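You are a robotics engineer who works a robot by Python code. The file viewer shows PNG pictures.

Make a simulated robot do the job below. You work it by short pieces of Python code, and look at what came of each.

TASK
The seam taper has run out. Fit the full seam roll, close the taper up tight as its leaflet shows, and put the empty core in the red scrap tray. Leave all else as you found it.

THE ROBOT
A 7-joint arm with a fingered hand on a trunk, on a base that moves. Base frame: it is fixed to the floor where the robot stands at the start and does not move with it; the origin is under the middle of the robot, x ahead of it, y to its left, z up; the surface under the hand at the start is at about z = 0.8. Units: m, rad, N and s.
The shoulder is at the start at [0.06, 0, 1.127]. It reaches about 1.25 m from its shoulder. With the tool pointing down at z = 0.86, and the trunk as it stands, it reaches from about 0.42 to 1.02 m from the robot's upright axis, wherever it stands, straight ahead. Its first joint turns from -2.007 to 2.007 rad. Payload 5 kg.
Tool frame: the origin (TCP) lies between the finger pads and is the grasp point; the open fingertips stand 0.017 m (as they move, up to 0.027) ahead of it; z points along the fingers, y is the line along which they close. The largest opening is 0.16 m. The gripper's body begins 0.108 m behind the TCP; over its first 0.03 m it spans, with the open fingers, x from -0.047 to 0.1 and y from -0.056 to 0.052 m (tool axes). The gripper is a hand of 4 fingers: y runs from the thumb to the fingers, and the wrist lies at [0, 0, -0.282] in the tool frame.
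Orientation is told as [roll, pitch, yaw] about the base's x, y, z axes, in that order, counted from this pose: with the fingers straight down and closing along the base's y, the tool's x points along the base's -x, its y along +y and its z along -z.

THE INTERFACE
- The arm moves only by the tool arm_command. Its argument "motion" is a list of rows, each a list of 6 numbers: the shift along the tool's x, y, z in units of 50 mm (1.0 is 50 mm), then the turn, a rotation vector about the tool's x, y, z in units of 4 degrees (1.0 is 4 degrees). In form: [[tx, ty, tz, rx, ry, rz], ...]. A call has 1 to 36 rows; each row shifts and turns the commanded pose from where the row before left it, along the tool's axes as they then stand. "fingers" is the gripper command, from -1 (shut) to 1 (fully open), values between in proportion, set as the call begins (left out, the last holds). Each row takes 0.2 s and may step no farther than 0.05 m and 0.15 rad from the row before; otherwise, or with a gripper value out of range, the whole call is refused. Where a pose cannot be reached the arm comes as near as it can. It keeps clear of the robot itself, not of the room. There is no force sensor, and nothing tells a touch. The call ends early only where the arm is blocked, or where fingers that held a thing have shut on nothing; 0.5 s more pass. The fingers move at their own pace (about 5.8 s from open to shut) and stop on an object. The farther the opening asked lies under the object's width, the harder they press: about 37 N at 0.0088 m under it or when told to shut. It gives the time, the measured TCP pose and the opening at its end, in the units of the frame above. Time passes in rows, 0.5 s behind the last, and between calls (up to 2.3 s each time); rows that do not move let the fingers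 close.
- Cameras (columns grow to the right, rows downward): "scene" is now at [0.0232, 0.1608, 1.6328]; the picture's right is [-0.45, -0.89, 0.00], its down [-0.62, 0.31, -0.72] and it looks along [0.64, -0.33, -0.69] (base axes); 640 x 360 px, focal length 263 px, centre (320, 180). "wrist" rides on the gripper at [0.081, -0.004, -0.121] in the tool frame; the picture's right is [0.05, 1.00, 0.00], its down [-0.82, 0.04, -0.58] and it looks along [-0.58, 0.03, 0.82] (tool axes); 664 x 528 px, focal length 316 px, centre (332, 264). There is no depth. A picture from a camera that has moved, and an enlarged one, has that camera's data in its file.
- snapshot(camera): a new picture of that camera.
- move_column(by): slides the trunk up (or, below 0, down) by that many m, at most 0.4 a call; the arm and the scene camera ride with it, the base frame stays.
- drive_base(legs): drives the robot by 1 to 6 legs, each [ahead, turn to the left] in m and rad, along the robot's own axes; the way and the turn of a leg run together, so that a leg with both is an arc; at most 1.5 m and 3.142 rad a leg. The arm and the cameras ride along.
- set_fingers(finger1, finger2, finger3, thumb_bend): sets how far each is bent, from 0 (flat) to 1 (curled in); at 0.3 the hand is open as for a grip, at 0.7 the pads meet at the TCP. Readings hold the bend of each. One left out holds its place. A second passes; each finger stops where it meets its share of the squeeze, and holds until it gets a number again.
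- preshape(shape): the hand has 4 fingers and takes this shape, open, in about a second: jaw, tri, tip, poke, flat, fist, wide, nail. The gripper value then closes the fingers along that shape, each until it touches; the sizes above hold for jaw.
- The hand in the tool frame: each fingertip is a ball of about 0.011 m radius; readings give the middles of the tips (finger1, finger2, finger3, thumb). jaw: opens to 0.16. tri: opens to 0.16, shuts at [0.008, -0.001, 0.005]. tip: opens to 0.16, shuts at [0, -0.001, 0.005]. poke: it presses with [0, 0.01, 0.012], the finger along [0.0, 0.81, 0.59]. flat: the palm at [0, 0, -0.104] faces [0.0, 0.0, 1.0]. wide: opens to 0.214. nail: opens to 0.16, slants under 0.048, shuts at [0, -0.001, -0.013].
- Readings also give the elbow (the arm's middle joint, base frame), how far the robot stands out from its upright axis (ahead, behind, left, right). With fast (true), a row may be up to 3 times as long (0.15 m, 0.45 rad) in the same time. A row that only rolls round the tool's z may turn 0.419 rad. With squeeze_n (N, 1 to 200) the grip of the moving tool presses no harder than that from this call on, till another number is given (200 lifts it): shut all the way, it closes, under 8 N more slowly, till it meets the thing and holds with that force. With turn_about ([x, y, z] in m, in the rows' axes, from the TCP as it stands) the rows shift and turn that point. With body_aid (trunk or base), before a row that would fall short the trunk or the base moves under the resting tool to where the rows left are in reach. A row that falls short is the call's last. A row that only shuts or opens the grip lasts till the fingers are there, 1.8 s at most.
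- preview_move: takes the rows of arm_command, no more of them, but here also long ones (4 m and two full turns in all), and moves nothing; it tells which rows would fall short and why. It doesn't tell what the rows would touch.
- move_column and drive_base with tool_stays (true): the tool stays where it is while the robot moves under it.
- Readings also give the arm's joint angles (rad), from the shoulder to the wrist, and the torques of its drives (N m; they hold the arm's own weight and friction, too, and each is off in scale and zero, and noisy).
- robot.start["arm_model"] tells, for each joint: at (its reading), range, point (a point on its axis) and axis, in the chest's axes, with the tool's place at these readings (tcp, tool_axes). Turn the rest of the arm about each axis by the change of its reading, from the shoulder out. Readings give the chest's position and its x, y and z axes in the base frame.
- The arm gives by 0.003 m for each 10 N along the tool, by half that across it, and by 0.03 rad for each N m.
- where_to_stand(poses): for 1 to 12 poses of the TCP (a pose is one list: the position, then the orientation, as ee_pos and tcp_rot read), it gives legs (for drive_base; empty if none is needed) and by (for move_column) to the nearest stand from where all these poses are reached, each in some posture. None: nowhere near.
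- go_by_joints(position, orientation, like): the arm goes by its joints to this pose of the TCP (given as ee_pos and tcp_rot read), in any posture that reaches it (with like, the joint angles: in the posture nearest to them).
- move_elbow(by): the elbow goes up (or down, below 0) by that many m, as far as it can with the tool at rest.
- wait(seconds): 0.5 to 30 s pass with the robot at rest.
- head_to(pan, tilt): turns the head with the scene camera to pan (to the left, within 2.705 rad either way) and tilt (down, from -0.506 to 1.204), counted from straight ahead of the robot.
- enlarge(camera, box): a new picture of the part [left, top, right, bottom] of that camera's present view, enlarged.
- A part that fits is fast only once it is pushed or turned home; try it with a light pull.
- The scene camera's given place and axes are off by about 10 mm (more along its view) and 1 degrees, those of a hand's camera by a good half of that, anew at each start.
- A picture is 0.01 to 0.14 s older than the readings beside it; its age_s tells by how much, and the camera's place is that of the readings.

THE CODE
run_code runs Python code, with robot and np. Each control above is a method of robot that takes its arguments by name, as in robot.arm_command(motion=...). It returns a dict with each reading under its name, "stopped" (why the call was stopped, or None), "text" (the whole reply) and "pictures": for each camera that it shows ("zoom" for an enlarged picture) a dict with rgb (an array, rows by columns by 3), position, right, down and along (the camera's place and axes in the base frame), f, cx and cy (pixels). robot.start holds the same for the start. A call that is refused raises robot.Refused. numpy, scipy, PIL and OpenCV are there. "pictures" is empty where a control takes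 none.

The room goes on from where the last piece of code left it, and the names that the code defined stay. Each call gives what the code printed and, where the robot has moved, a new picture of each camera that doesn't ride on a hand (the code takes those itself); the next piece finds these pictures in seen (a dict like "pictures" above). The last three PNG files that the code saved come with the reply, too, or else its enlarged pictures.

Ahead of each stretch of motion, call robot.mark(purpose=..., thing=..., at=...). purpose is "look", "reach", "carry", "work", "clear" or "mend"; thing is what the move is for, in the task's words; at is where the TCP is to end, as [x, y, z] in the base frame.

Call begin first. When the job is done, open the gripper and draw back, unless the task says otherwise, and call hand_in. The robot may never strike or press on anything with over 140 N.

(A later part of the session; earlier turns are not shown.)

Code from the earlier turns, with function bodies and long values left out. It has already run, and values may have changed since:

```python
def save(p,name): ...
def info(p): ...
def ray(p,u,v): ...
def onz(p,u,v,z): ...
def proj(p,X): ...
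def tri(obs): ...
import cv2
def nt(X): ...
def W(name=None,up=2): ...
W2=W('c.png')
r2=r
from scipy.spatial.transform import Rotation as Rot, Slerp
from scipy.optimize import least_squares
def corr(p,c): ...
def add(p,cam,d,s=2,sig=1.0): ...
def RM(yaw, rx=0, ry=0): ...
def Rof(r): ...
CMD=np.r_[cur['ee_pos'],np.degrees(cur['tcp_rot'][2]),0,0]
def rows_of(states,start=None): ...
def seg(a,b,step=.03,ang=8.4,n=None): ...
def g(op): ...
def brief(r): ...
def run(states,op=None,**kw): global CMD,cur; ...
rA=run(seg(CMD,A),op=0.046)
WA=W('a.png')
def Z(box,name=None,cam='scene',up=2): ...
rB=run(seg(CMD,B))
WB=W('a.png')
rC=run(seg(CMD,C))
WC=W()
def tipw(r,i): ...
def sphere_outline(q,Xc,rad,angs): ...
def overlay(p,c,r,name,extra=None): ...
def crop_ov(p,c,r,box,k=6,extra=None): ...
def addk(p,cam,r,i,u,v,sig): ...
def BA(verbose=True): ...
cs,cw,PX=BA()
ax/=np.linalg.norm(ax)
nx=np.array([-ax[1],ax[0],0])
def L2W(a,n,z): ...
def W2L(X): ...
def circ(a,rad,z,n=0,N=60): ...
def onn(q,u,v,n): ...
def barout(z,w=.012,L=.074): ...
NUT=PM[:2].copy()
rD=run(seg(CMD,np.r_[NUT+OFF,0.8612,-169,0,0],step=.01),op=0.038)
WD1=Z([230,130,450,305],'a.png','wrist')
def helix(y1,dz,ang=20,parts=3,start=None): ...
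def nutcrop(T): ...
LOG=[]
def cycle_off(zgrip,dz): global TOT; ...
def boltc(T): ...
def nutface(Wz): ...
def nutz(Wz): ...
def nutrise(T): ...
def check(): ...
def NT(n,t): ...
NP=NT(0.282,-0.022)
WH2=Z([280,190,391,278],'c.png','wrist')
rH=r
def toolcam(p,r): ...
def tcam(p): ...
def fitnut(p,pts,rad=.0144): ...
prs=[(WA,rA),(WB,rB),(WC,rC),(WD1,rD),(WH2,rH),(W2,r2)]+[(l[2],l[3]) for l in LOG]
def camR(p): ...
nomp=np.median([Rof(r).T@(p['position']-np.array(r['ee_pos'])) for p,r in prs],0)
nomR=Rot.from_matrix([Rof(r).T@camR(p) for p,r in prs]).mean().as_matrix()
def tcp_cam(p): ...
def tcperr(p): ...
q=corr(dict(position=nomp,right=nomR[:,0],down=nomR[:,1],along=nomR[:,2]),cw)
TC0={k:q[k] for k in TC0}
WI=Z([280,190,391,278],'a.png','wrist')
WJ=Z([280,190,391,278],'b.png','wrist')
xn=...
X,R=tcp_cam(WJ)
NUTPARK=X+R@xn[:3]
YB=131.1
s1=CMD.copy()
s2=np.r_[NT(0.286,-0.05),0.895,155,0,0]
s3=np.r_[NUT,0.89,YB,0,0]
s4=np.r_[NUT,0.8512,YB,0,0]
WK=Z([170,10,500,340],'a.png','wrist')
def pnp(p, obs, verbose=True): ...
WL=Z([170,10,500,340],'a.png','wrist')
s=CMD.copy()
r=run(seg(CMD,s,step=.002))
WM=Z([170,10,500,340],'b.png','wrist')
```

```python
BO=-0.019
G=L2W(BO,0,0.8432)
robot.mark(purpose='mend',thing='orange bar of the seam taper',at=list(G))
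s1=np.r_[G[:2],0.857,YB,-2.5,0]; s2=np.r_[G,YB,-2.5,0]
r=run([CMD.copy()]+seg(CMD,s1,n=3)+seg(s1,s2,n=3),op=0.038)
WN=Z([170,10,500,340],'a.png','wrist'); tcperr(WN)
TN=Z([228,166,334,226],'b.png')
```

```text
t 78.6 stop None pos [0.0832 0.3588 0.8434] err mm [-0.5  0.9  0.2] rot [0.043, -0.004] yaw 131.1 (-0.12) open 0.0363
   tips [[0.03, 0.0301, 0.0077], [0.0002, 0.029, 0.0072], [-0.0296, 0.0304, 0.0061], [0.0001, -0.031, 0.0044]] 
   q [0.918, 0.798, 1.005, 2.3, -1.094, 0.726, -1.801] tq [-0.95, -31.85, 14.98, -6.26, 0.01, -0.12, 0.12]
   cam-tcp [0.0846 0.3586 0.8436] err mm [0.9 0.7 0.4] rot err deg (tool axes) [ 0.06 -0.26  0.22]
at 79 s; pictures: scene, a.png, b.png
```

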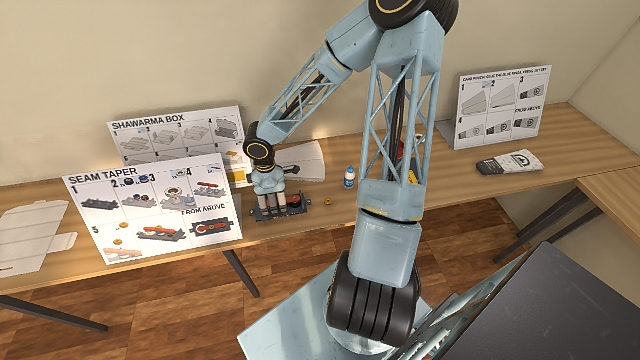

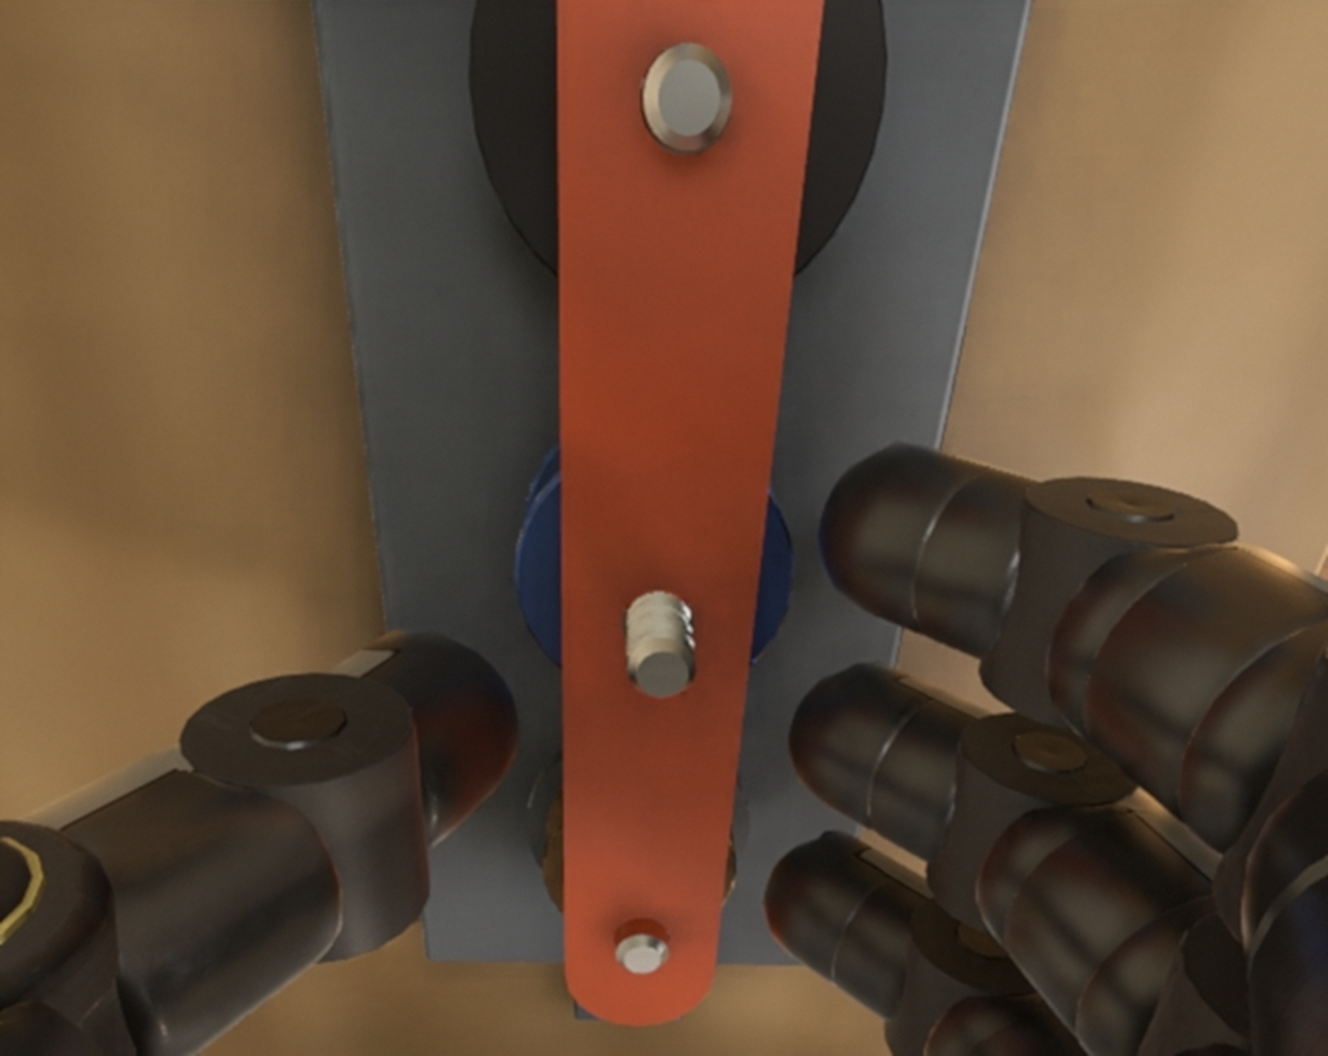

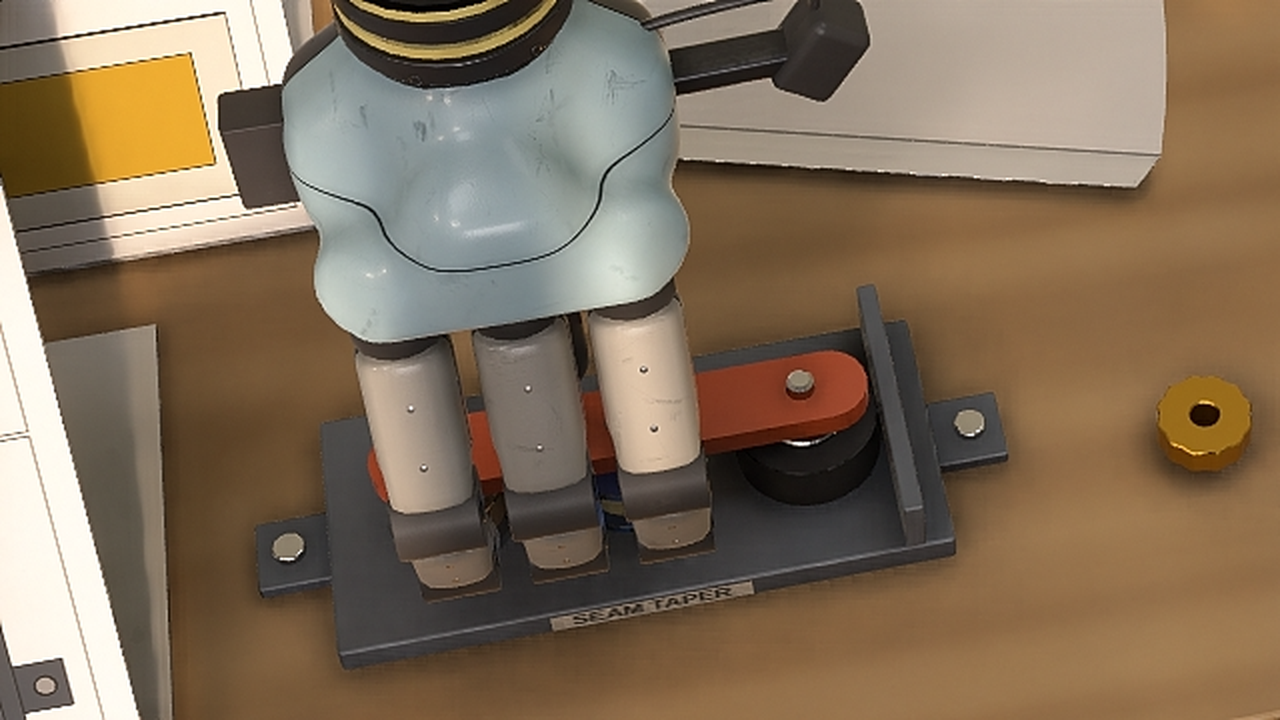

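```python
pnp(WN,dict(pinR=(688,101),pinM=(661,674),pinL=(641,958)))
robot.mark(purpose='carry',thing='orange bar of the seam taper',at=[*G[:2],0.872])
r=run([CMD.copy()],op=0.016,squeeze_n=18)
WL=Z([170,10,500,340],'a.png','wrist'); tcperr(WL)
s=CMD.copy(); s[2]+=0.007
r=run(seg(CMD,s,step=.0025))
WM=Z([170,10,500,340],'b.png','wrist'); tcperr(WM)
TM=Z([228,166,334,226],'c.png')
```

```text
pnp tcp [0.0829 0.3579 0.843 ] local [-0.0195 -0.0006  0.843 ] err mm [-0.7 -0.  -0.2] rot [ 0.06 -0.21  0.18] res [-0.5 -0.4  0.4  2.1  0.7 -2.1]
t 79.7 stop None pos [0.0832 0.3585 0.8435] err mm [-0.5  0.6  0.3] rot [0.043, -0.004] yaw 131.1 (-0.12) open 0.0225
   tips [[0.0297, 0.0211, 0.006], [0.0005, 0.0206, 0.0061], [-0.0302, 0.0202, 0.0055], [0.0001, -0.0218, 0.0032]] 
   q [0.918, 0.798, 1.005, 2.302, -1.094, 0.724, -1.801] tq [-1.06, -30.66, 14.95, -6.23, -0.01, -0.31, 0.16]
   cam-tcp [0.0846 0.3583 0.8436] err mm [0.9 0.5 0.4] rot err deg (tool axes) [ 0.07 -0.28  0.2 ]
t 80.7 stop None pos [0.0827 0.3574 0.8509] err mm [-1.  -0.5  0.7] rot [0.043, -0.004] yaw 131.1 (-0.12) open 0.0221
   tips [[0.0297, 0.0211, 0.006], [0.0005, 0.0206, 0.0061], [-0.0302, 0.0202, 0.0055], [0.0001, -0.0218, 0.0032]] 
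   q [0.929, 0.787, 1.021, 2.302, -1.075, 0.733, -1.815] tq [-1.42, -30.85, 15.12, -7.67, -0.25, -0.01, 0.01]
   cam-tcp [0.0846 0.3588 0.85  ] err mm [ 1.   0.9 -0.2] rot err deg (tool axes) [-0.06 -0.17  0.2 ]
at 81 s; pictures: scene, a.png, b.png, c.png
```

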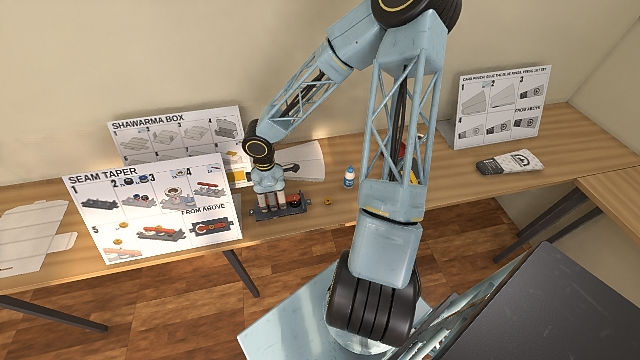

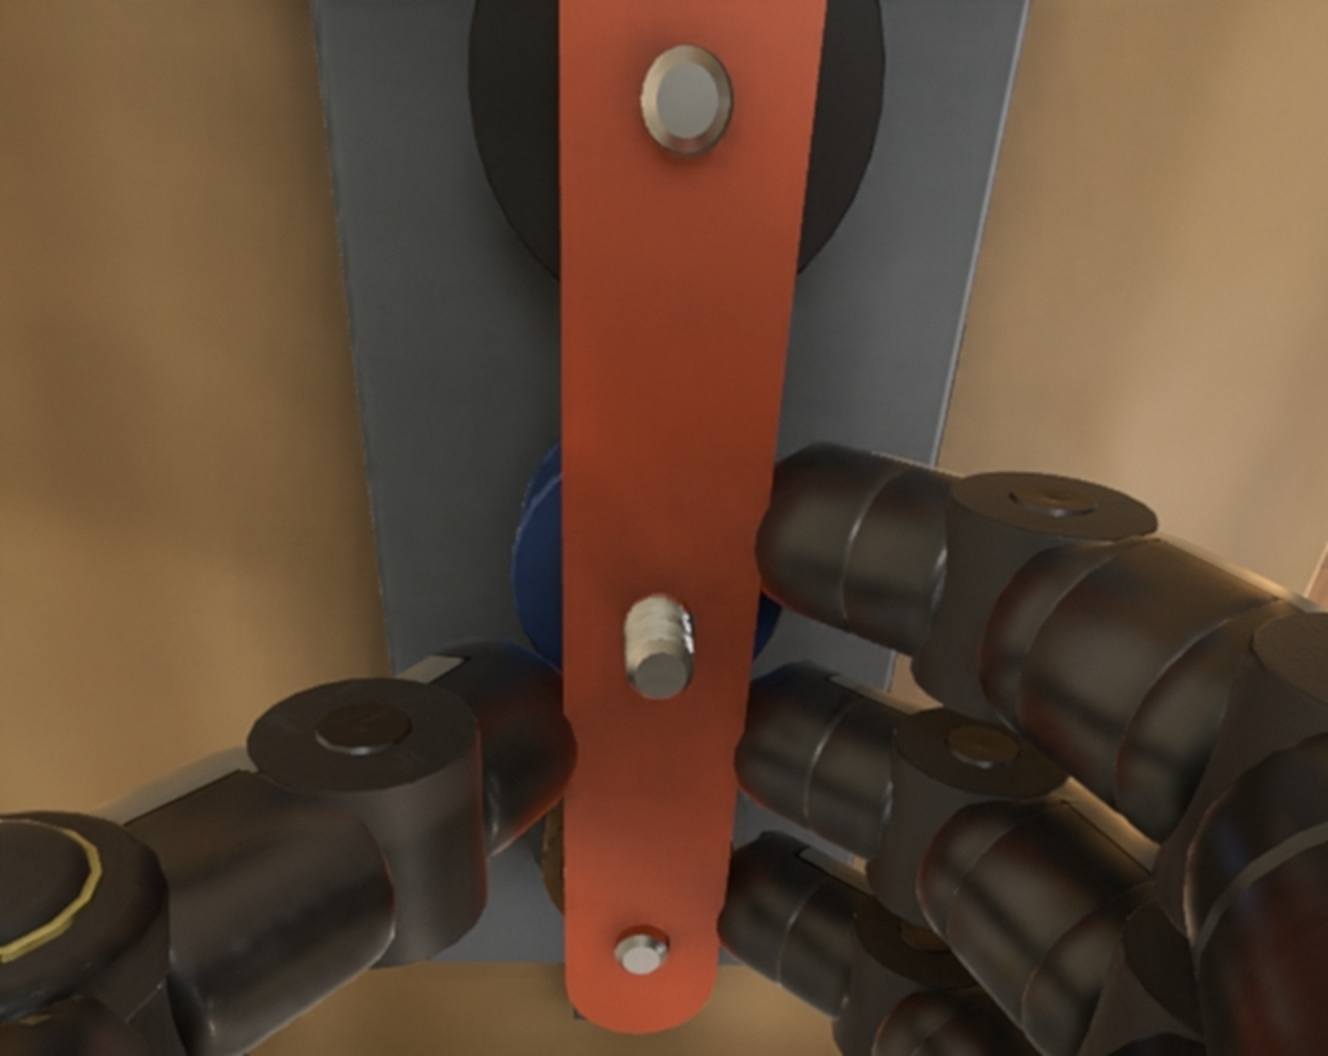

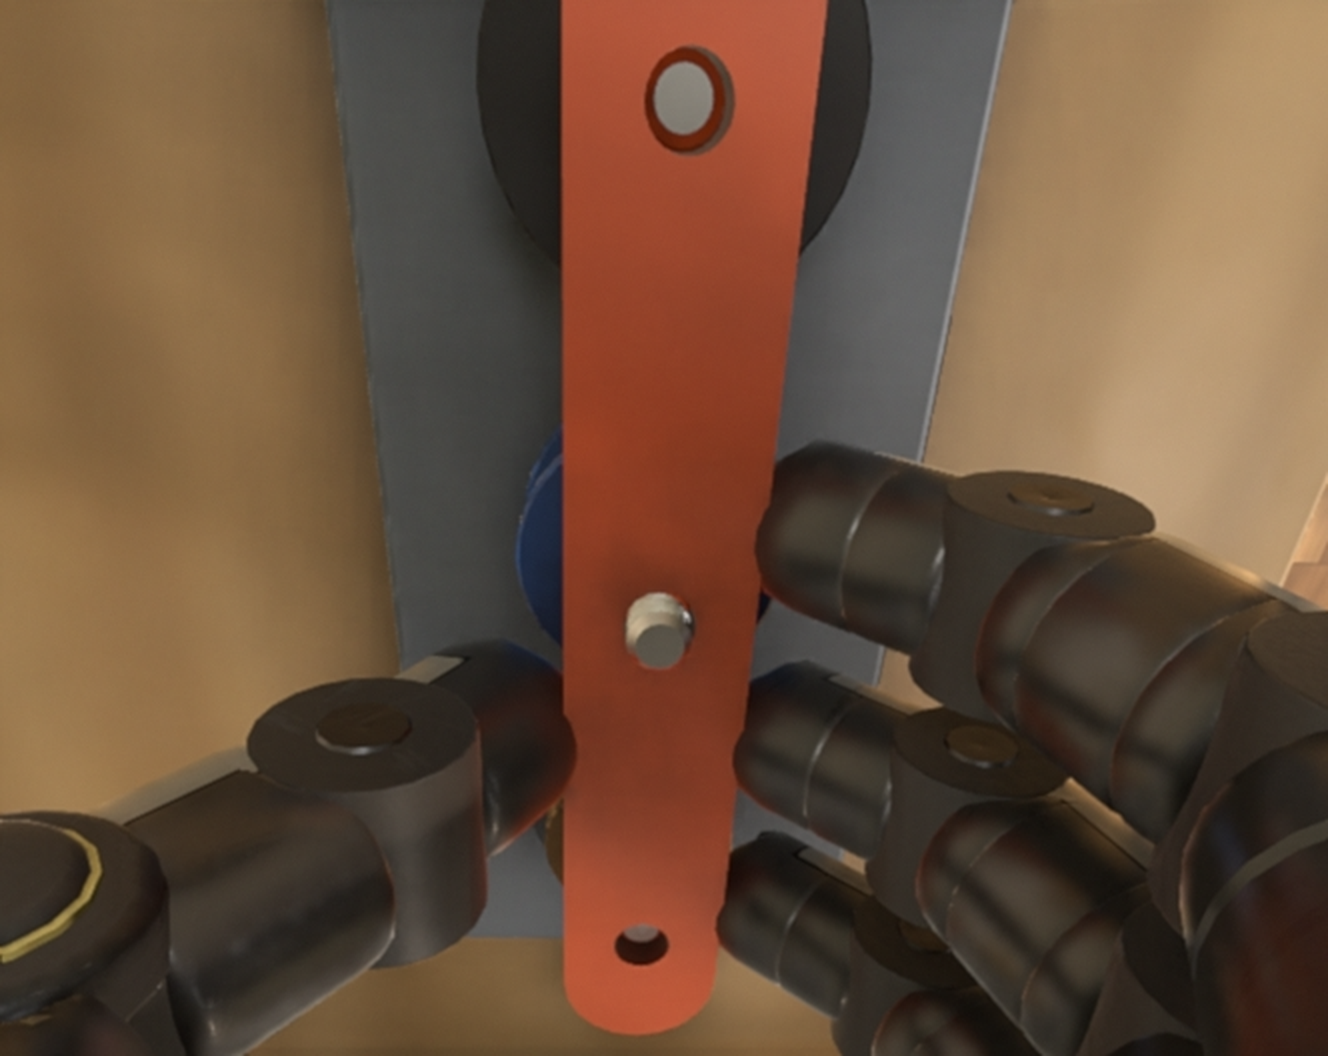

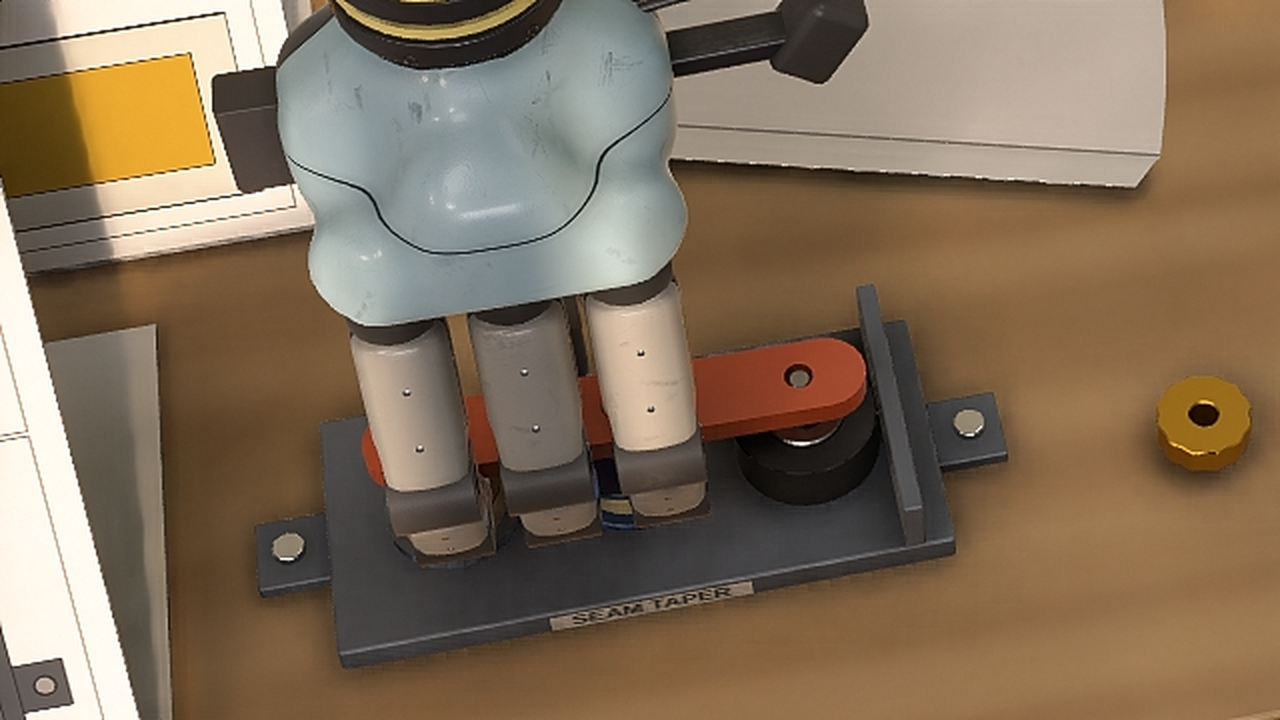

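```python
pnp(WL,dict(pinR=(687,103),pinM=(659,677),pinL=(641,960)))
pnp(WM,dict(pinR=(684,98),pinM=(658,646)))
s1=CMD.copy(); s1[2]=0.8432+0.029
s2=s1.copy(); s2[:3]+=ax*0.054
s3=s2.copy(); s3[2]=0.8432+0.0255
robot.mark(purpose='carry',thing='orange bar of the seam taper',at=[*s2[:2],0.8432])
r=run(seg(CMD,s1,step=.004)+[s1]+seg(s1,s2,step=.018)+[s3])
WO=Z([170,10,500,340],'a.png','wrist'); tcperr(WO)
TO=Z([228,166,334,226],'c.png')
WO2=Z([260,200,410,320],'b.png','wrist')
```

```text
pnp tcp [0.0829 0.3577 0.8427] local [-0.0193 -0.0007  0.8427] err mm [-0.7 -0.2 -7.5] rot [ 0.08 -0.24  0.17] res [-0.6 -0.3  1.   1.8  0.2 -2. ]
   pnp tcp [0.0829 0.358  0.8506] local [-0.0196 -0.0005  0.8506] err mm [-0.8  0.1  0.4] rot [-0.05 -0.17  0.18] res [-0.6 -0.1  1.1  0.3]
t 83.3 stop None pos [0.1189 0.3152 0.8675] err mm [-0.3 -2.  -1.2] rot [0.043, -0.006] yaw 131.1 (-0.12) open 0.0222
   tips [[0.0297, 0.0211, 0.006], [0.0005, 0.0206, 0.0061], [-0.0302, 0.0202, 0.0055], [0.0001, -0.0218, 0.0032]] 
   q [1.096, 0.754, 1.079, 2.34, -1.049, 0.747, -1.936] tq [-2.77, -29.29, 14.26, -7.76, -0.08, 0.02, 0.24]
   cam-tcp [0.1191 0.3158 0.8673] err mm [-0.1 -1.4 -1.4] rot err deg (tool axes) [-0.11 -0.21  0.03]
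at 83 s; pictures: scene, a.png, c.png, b.png
```

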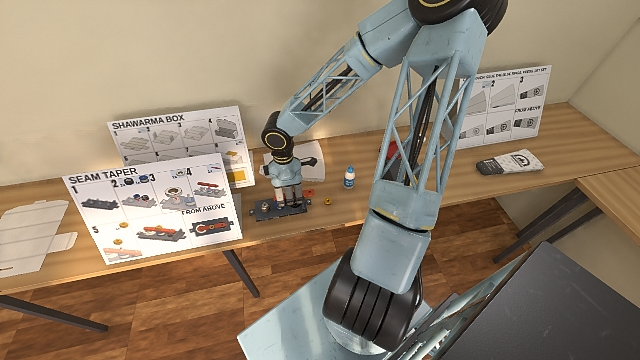

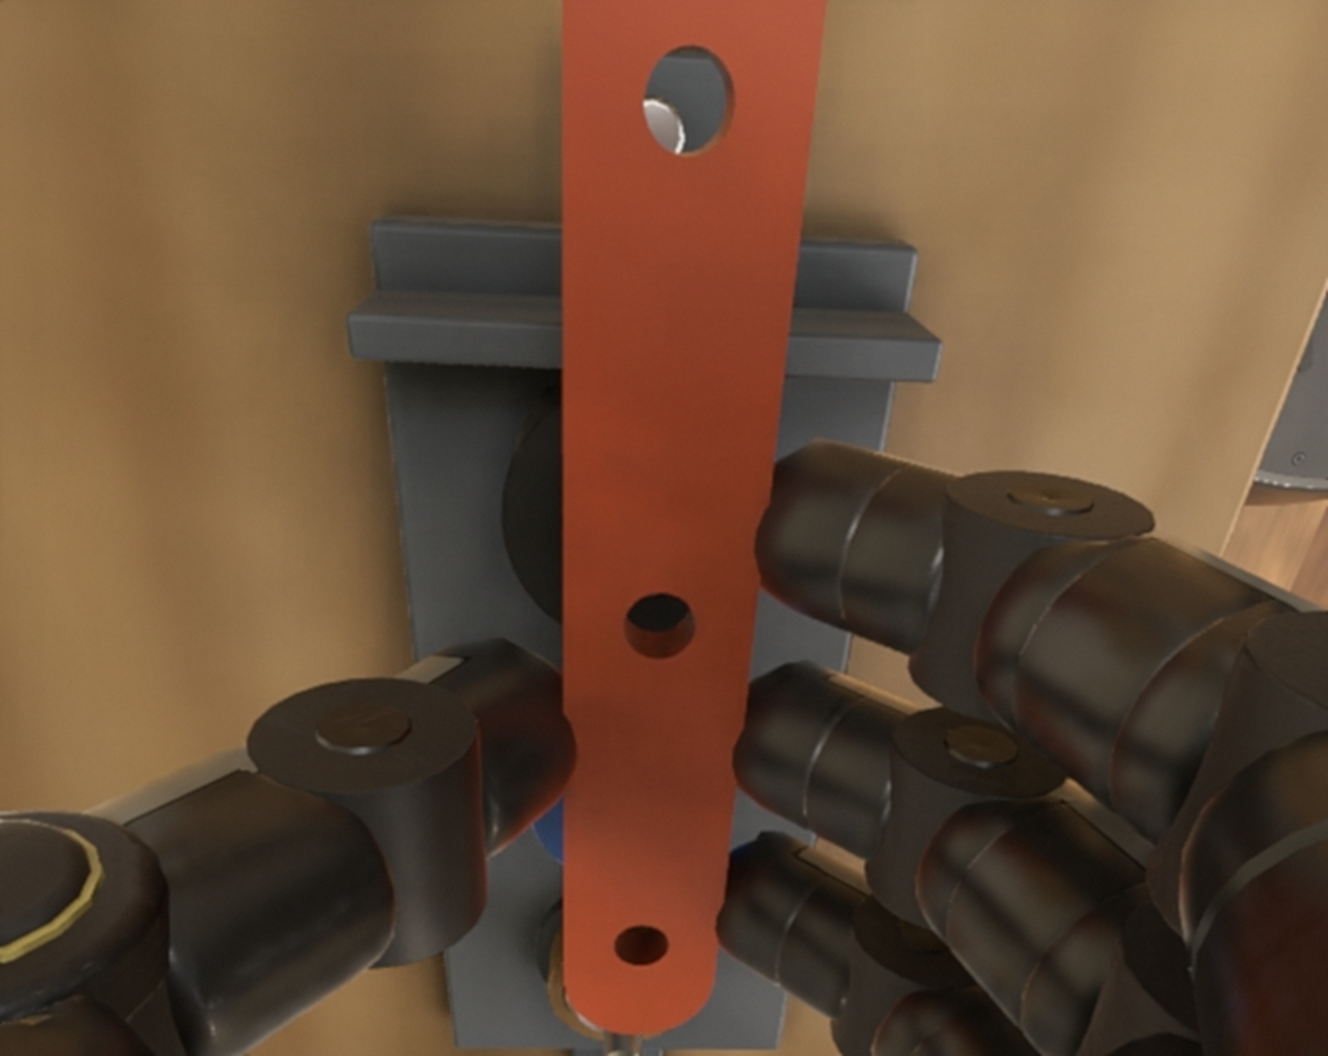

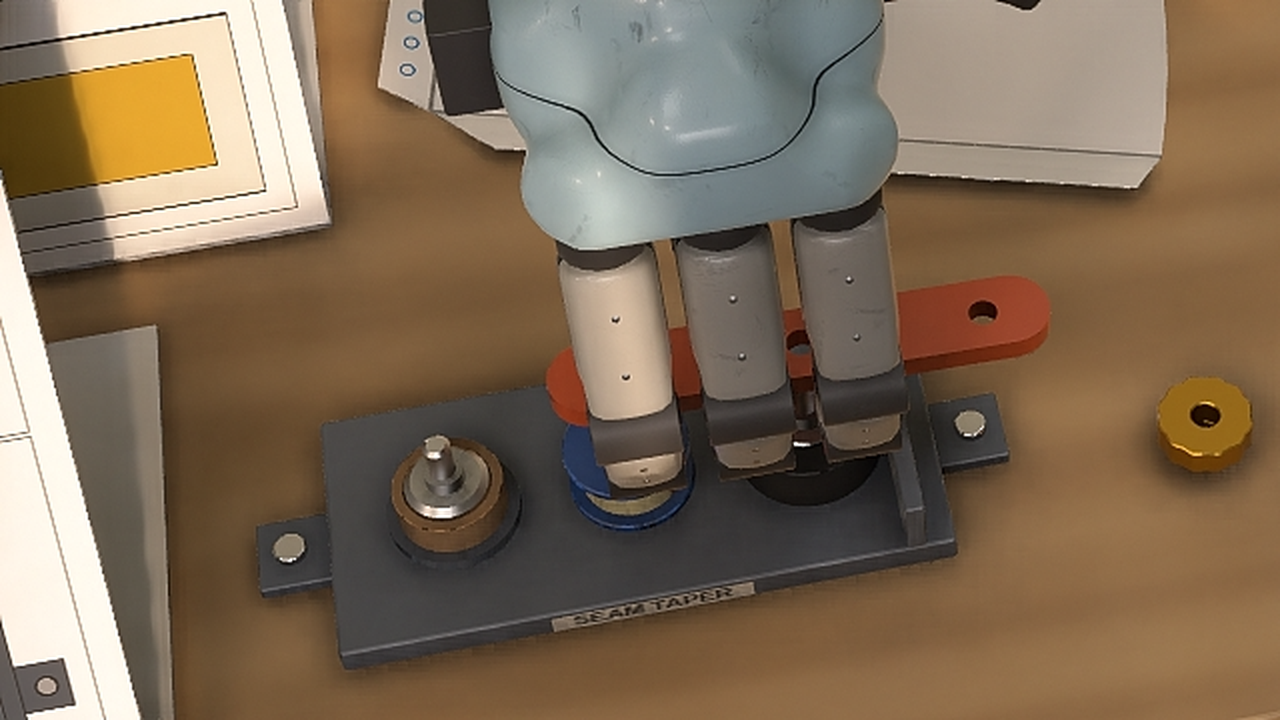

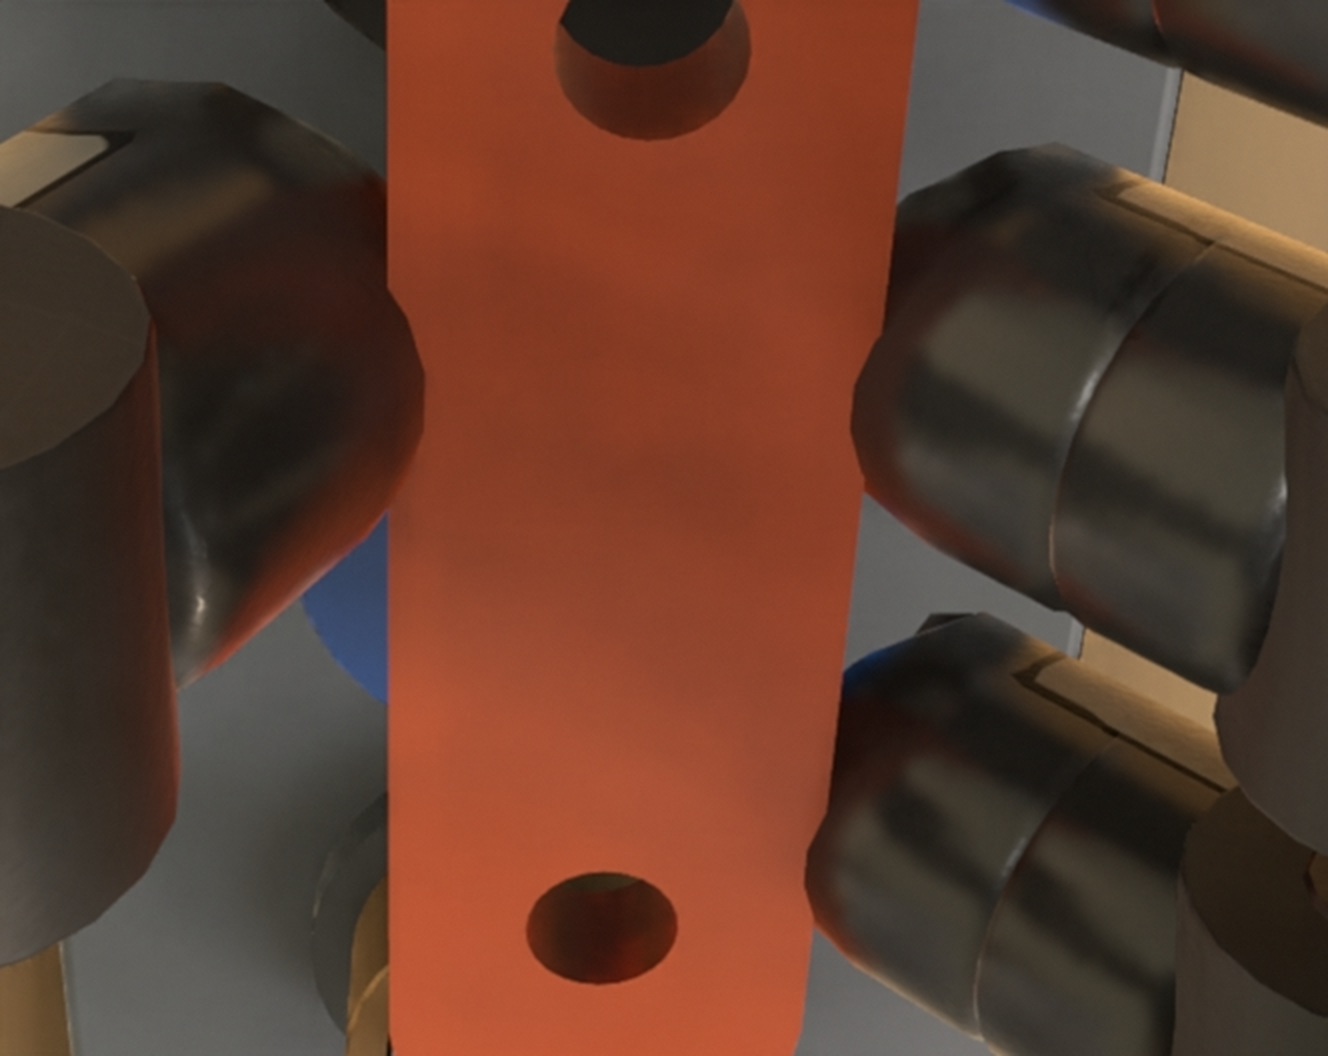

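```python
WO3=Z([255,290,405,410],'a.png','wrist')
for k in PX: print(k,W2L(PX[k]))
def barpose(p,hs):
    q=tcam(p)
    def pts(x):
        d=np.array([1,x[3],x[4]]); d/=np.linalg.norm(d); return np.array([x[:3]+d*a for a in(.054,0,-.054)])
    s=least_squares(lambda x:(proj(q,pts(x))-np.array(hs)/2).ravel(),[.019,0,0,0,0],x_scale=.001); print('holes in tool mm',np.round(pts(s.x)*1e3,2).tolist(),np.round(s.fun,1)); return pts(s.x)
HB=barpose(WO,[(689.5,100.5),(660,626),(641.5,945.5)])
X,R=pnp(WO,dict(c4=(372,221),c1=(454,1047),c2=(778,1050)))
print([W2L(X+R@h) for h in HB])
X,R=pnp(WM,dict(pinR=(684,98),pinM=(658,646)))
print([W2L(X+R@h) for h in HB])
X,R=pnp(WL,dict(pinR=(687,103),pinM=(659,677),pinL=(641,960)))
print([W2L(X+R@h) for h in HB])
```

```text
boltL [-0.104   0.0001  0.8081]
boltR [0.1042 0.     0.8085]
c1 [-0.0915  0.0414  0.8098]
c2 [-0.0915 -0.0413  0.8092]
c3 [ 0.092  -0.0398  0.8065]
c4 [0.0915 0.0419 0.81  ]
fanA [0.1757 0.0816 0.8053]
fanB [0.2033 0.3218 0.7992]
fanC [-0.0442  0.2838  0.8016]
glue [0.271  0.0441 0.9249]
pinL [-0.054  -0.0001  0.8469]
pinM [0.     0.     0.8574]
pinR [ 0.0542 -0.0001  0.847 ]
roll [0.6557 0.227  0.8127]
holes in tool mm [[73.59, -0.3, -0.66], [19.59, -0.32, -1.29], [-34.4, -0.34, -1.92]] [ 0.   0.  -0.1 -0.   0.1  0. ]
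   pnp tcp [0.1187 0.3161 0.8671] local [ 0.0355 -0.0011  0.8671] err mm [-0.5 -1.1 -1.6] rot [-0.1  -0.2  -0.03] res [-0.5  0.1  1.2  0.8 -0.4 -0.9]
[array([ 0.1091, -0.0007,  0.8675]), array([ 0.0551, -0.0007,  0.8683]), array([ 0.0011, -0.0006,  0.8691])]
   pnp tcp [0.0829 0.358  0.8506] local [-0.0196 -0.0005  0.8506] err mm [-36.3  40.8 -18.1] rot [-0.05 -0.17  0.18] res [-0.6 -0.1  1.1  0.3]
[array([ 0.054 , -0.0005,  0.851 ]), array([ 0.    , -0.0002,  0.8518]), array([-0.054 ,  0.    ,  0.8526])]
   pnp tcp [0.0829 0.3577 0.8427] local [-0.0193 -0.0007  0.8427] err mm [-36.2  40.5 -26. ] rot [ 0.08 -0.24  0.17] res [-0.6 -0.3  1.   1.8  0.2 -2. ]
[array([ 0.0543, -0.0006,  0.843 ]), array([ 0.0003, -0.0004,  0.8439]), array([-0.0537, -0.0001,  0.8447])]
at 83 s; pictures: a.png
```

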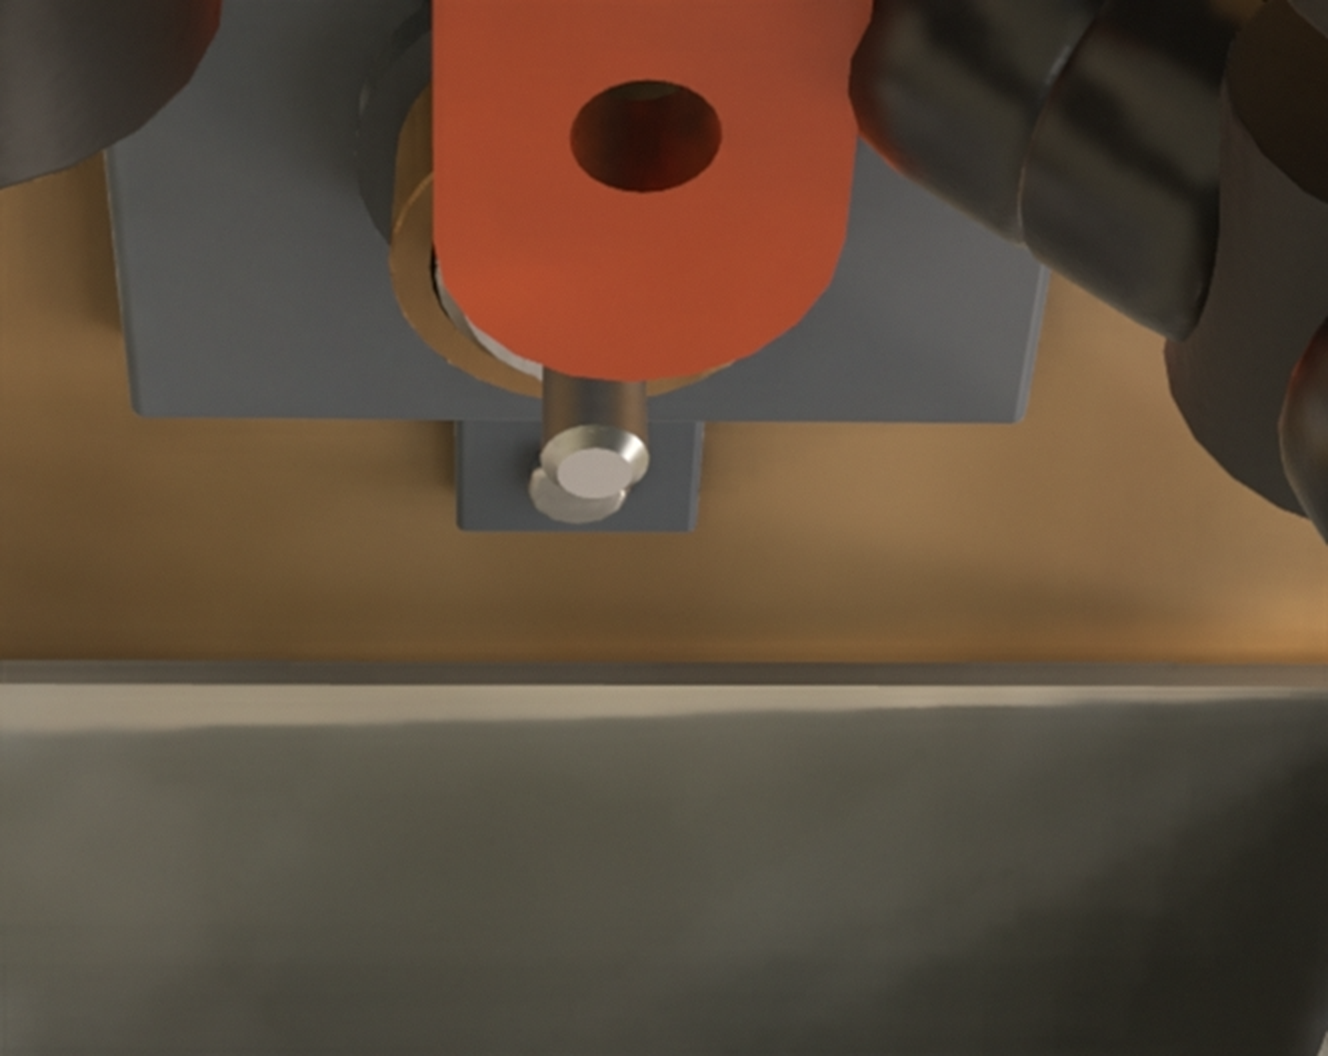

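```python
PX['c1']=L2W(-.0916,.0414,.8095);PX['c2']=L2W(-.0916,-.0414,.8095);PX['c3']=L2W(.0917,-.0414,.8095);PX['c4']=L2W(.0917,.0414,.8095)
def conv(pa,uv,pb): return (2*((uv[0]/2-pa['cx'])/pa['f']*pb['f']+pb['cx']),2*((uv[1]/2-pa['cy'])/pa['f']*pb['f']+pb['cy']))
refO=dict(c4=(372,221),c3=(917,247),c1=conv(WO3,(135,415),WO),c2=conv(WO3,(1021,422),WO),pinL=conv(WO3,(595,473),WO))
X,R=pnp(WO,refO); print([W2L(X+R@h) for h in HB])
def track(pa,uv,pb,w=14,sr=22):
    u,v=int(round(uv[0]/2)),int(round(uv[1]/2))
    P=lambda p: cv2.copyMakeBorder(p['rgb'],60,60,60,60,cv2.BORDER_REPLICATE)
    up=lambda a: cv2.resize(a,None,fx=4,fy=4,interpolation=cv2.INTER_CUBIC)
    t=up(P(pa)[v+60-w:v+60+w,u+60-w:u+60+w]); i=up(P(pb)[v+60-w-sr:v+60+w+sr,u+60-w-sr:u+60+w+sr])
    m=cv2.matchTemplate(i,t,cv2.TM_CCOEFF_NORMED); _,sc,_,l=cv2.minMaxLoc(m)
    if sc<.85: print('weak',uv,sc)
    return (uv[0]+2*(l[0]/4-sr),uv[1]+2*(l[1]/4-sr))
s=CMD.copy(); s[:3]+=-ax*.0008+nx*.0005+[0,0,-.002]
r=run([s])
def measO():
    a=Z([170,10,500,340],'a.png','wrist'); b=Z([255,290,405,410],'b.png','wrist')
    ob={k:track(WO,refO[k],a) for k in('c3','c4')}
    for k,uv in dict(c1=(135,415),c2=(1021,422),pinL=(595,473)).items(): ob[k]=conv(b,track(WO3,uv,b,w=22,sr=36),a)
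    X,R=pnp(a,ob); print([W2L(X+R@h) for h in HB]); return a,b
measO();
```

```text
pnp tcp [0.1185 0.3157 0.8672] local [ 0.0356 -0.0015  0.8672] err mm [-0.7 -1.5 -1.5] rot [-0.11 -0.21  0.07] res [-0.2 -0.2  0.5  0.5 -0.2  0.6 -0.5 -0.   0.4 -0.8]
[array([ 0.1092, -0.0013,  0.8676]), array([ 0.0552, -0.0012,  0.8684]), array([ 0.0012, -0.001 ,  0.8692])]
t 84.0 stop None pos [0.1195 0.3152 0.8676] err mm [ 0.5 -2.9  0.9] rot [0.043, -0.004] yaw 131.1 (-0.12) open 0.0222
   tips [[0.0297, 0.0211, 0.006], [0.0005, 0.0206, 0.0061], [-0.0302, 0.0202, 0.0055], [0.0001, -0.0218, 0.0032]] 
   q [1.087, 0.756, 1.072, 2.339, -1.052, 0.747, -1.93] tq [-2.34, -29.78, 16.36, -7.63, -0.11, -0.16, -0.02]
   pnp tcp [0.1185 0.3164 0.8656] local [ 0.0351 -0.0011  0.8656] err mm [-0.6 -1.7 -1.1] rot [-0.01 -0.28  0.15] res [ 0.5  0.3 -0.6  0.4  0.1  0.1 -0.3 -0.5  0.5 -0.9]
[array([ 0.1087, -0.001 ,  0.8659]), array([ 0.0547, -0.0007,  0.8668]), array([ 0.0007, -0.0005,  0.8677])]
at 84 s; pictures: scene, a.png, b.png
```

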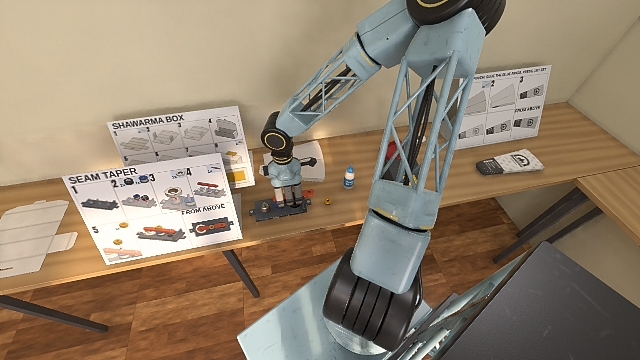

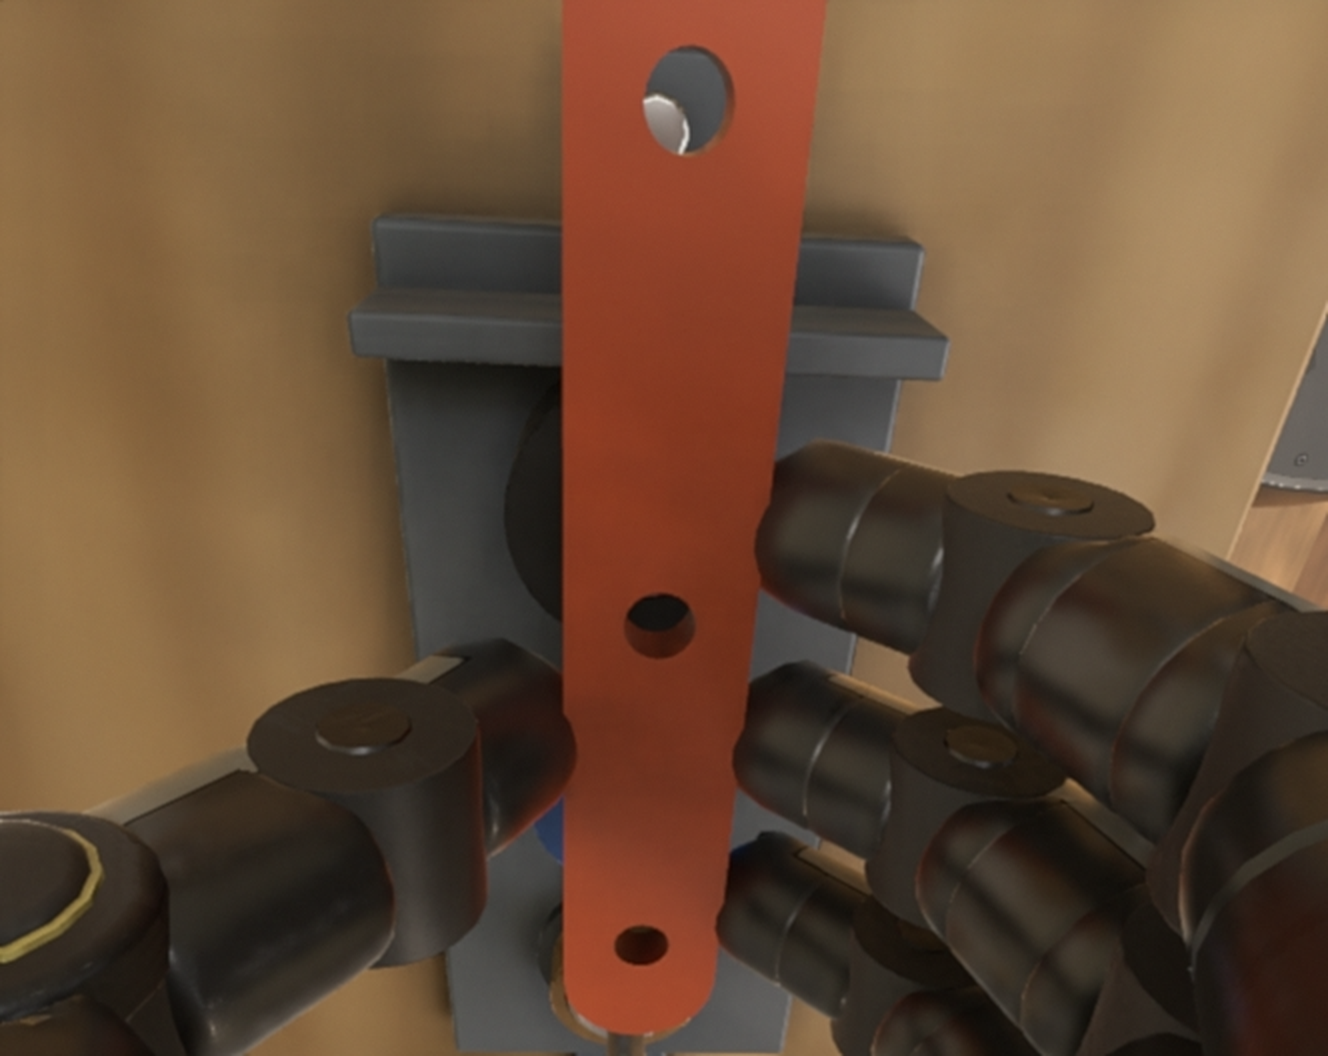

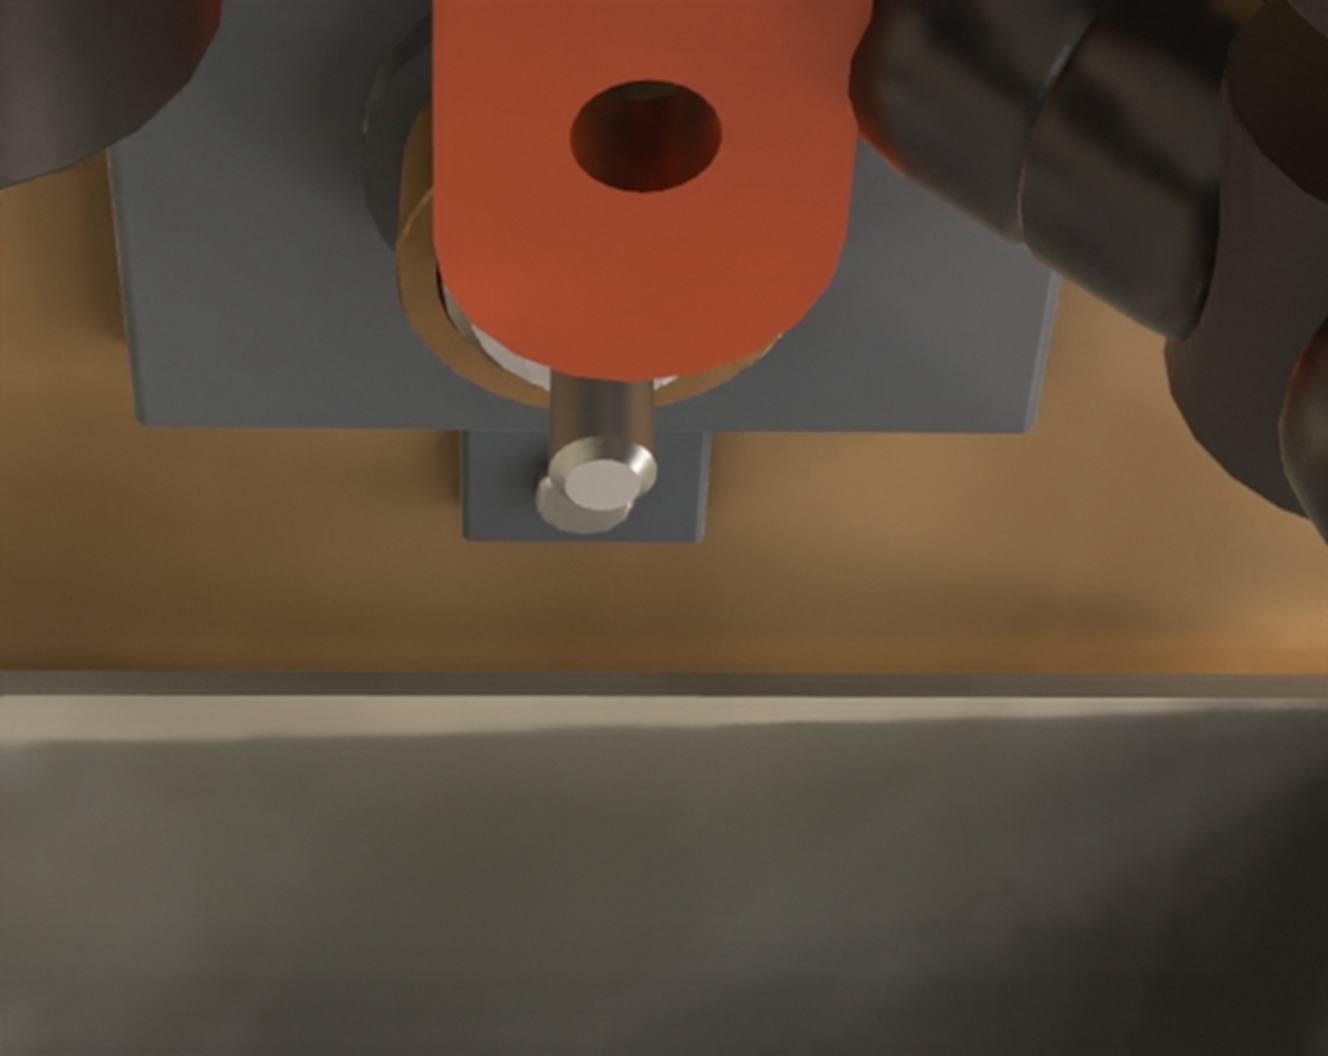

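```python
s=CMD.copy(); s[:3]+=-ax*.0006+nx*.0005+[0,0,-.001]; s2=s.copy(); s2[2]-=.007
r=run([s]+seg(s,s2,step=.0018))
a=Z([170,10,500,340],'a.png','wrist'); tcperr(a)
print([track(WO,uv,a,w=w,sr=8) for uv,w in [((689.5,100.5),30),((660,626),20),((641.5,945.5),16)]])
TO=Z([228,166,334,226],'c.png')
```

```text
t 85.2 stop None pos [0.1194 0.3178 0.8597] err mm [ 0.4 -1.1  1. ] rot [0.043, -0.004] yaw 131.1 (-0.12) open 0.0221
   tips [[0.0297, 0.0211, 0.006], [0.0005, 0.0206, 0.0061], [-0.0302, 0.0202, 0.0055], [0.0001, -0.0218, 0.0032]] 
   q [1.073, 0.766, 1.052, 2.337, -1.07, 0.738, -1.918] tq [-2.72, -29.36, 13.85, -7.12, -0.17, -0.05, 0.05]
   cam-tcp [0.1186 0.3168 0.8601] err mm [-0.4 -2.1  1.4] rot err deg (tool axes) [ 0.04 -0.21  0.05]
weak (689.5, 100.5) 0.6723654270172119
[(704.0, 93.5), (658.0, 627.5), (641.0, 946.0)]
at 85 s; pictures: scene, a.png, c.png
```

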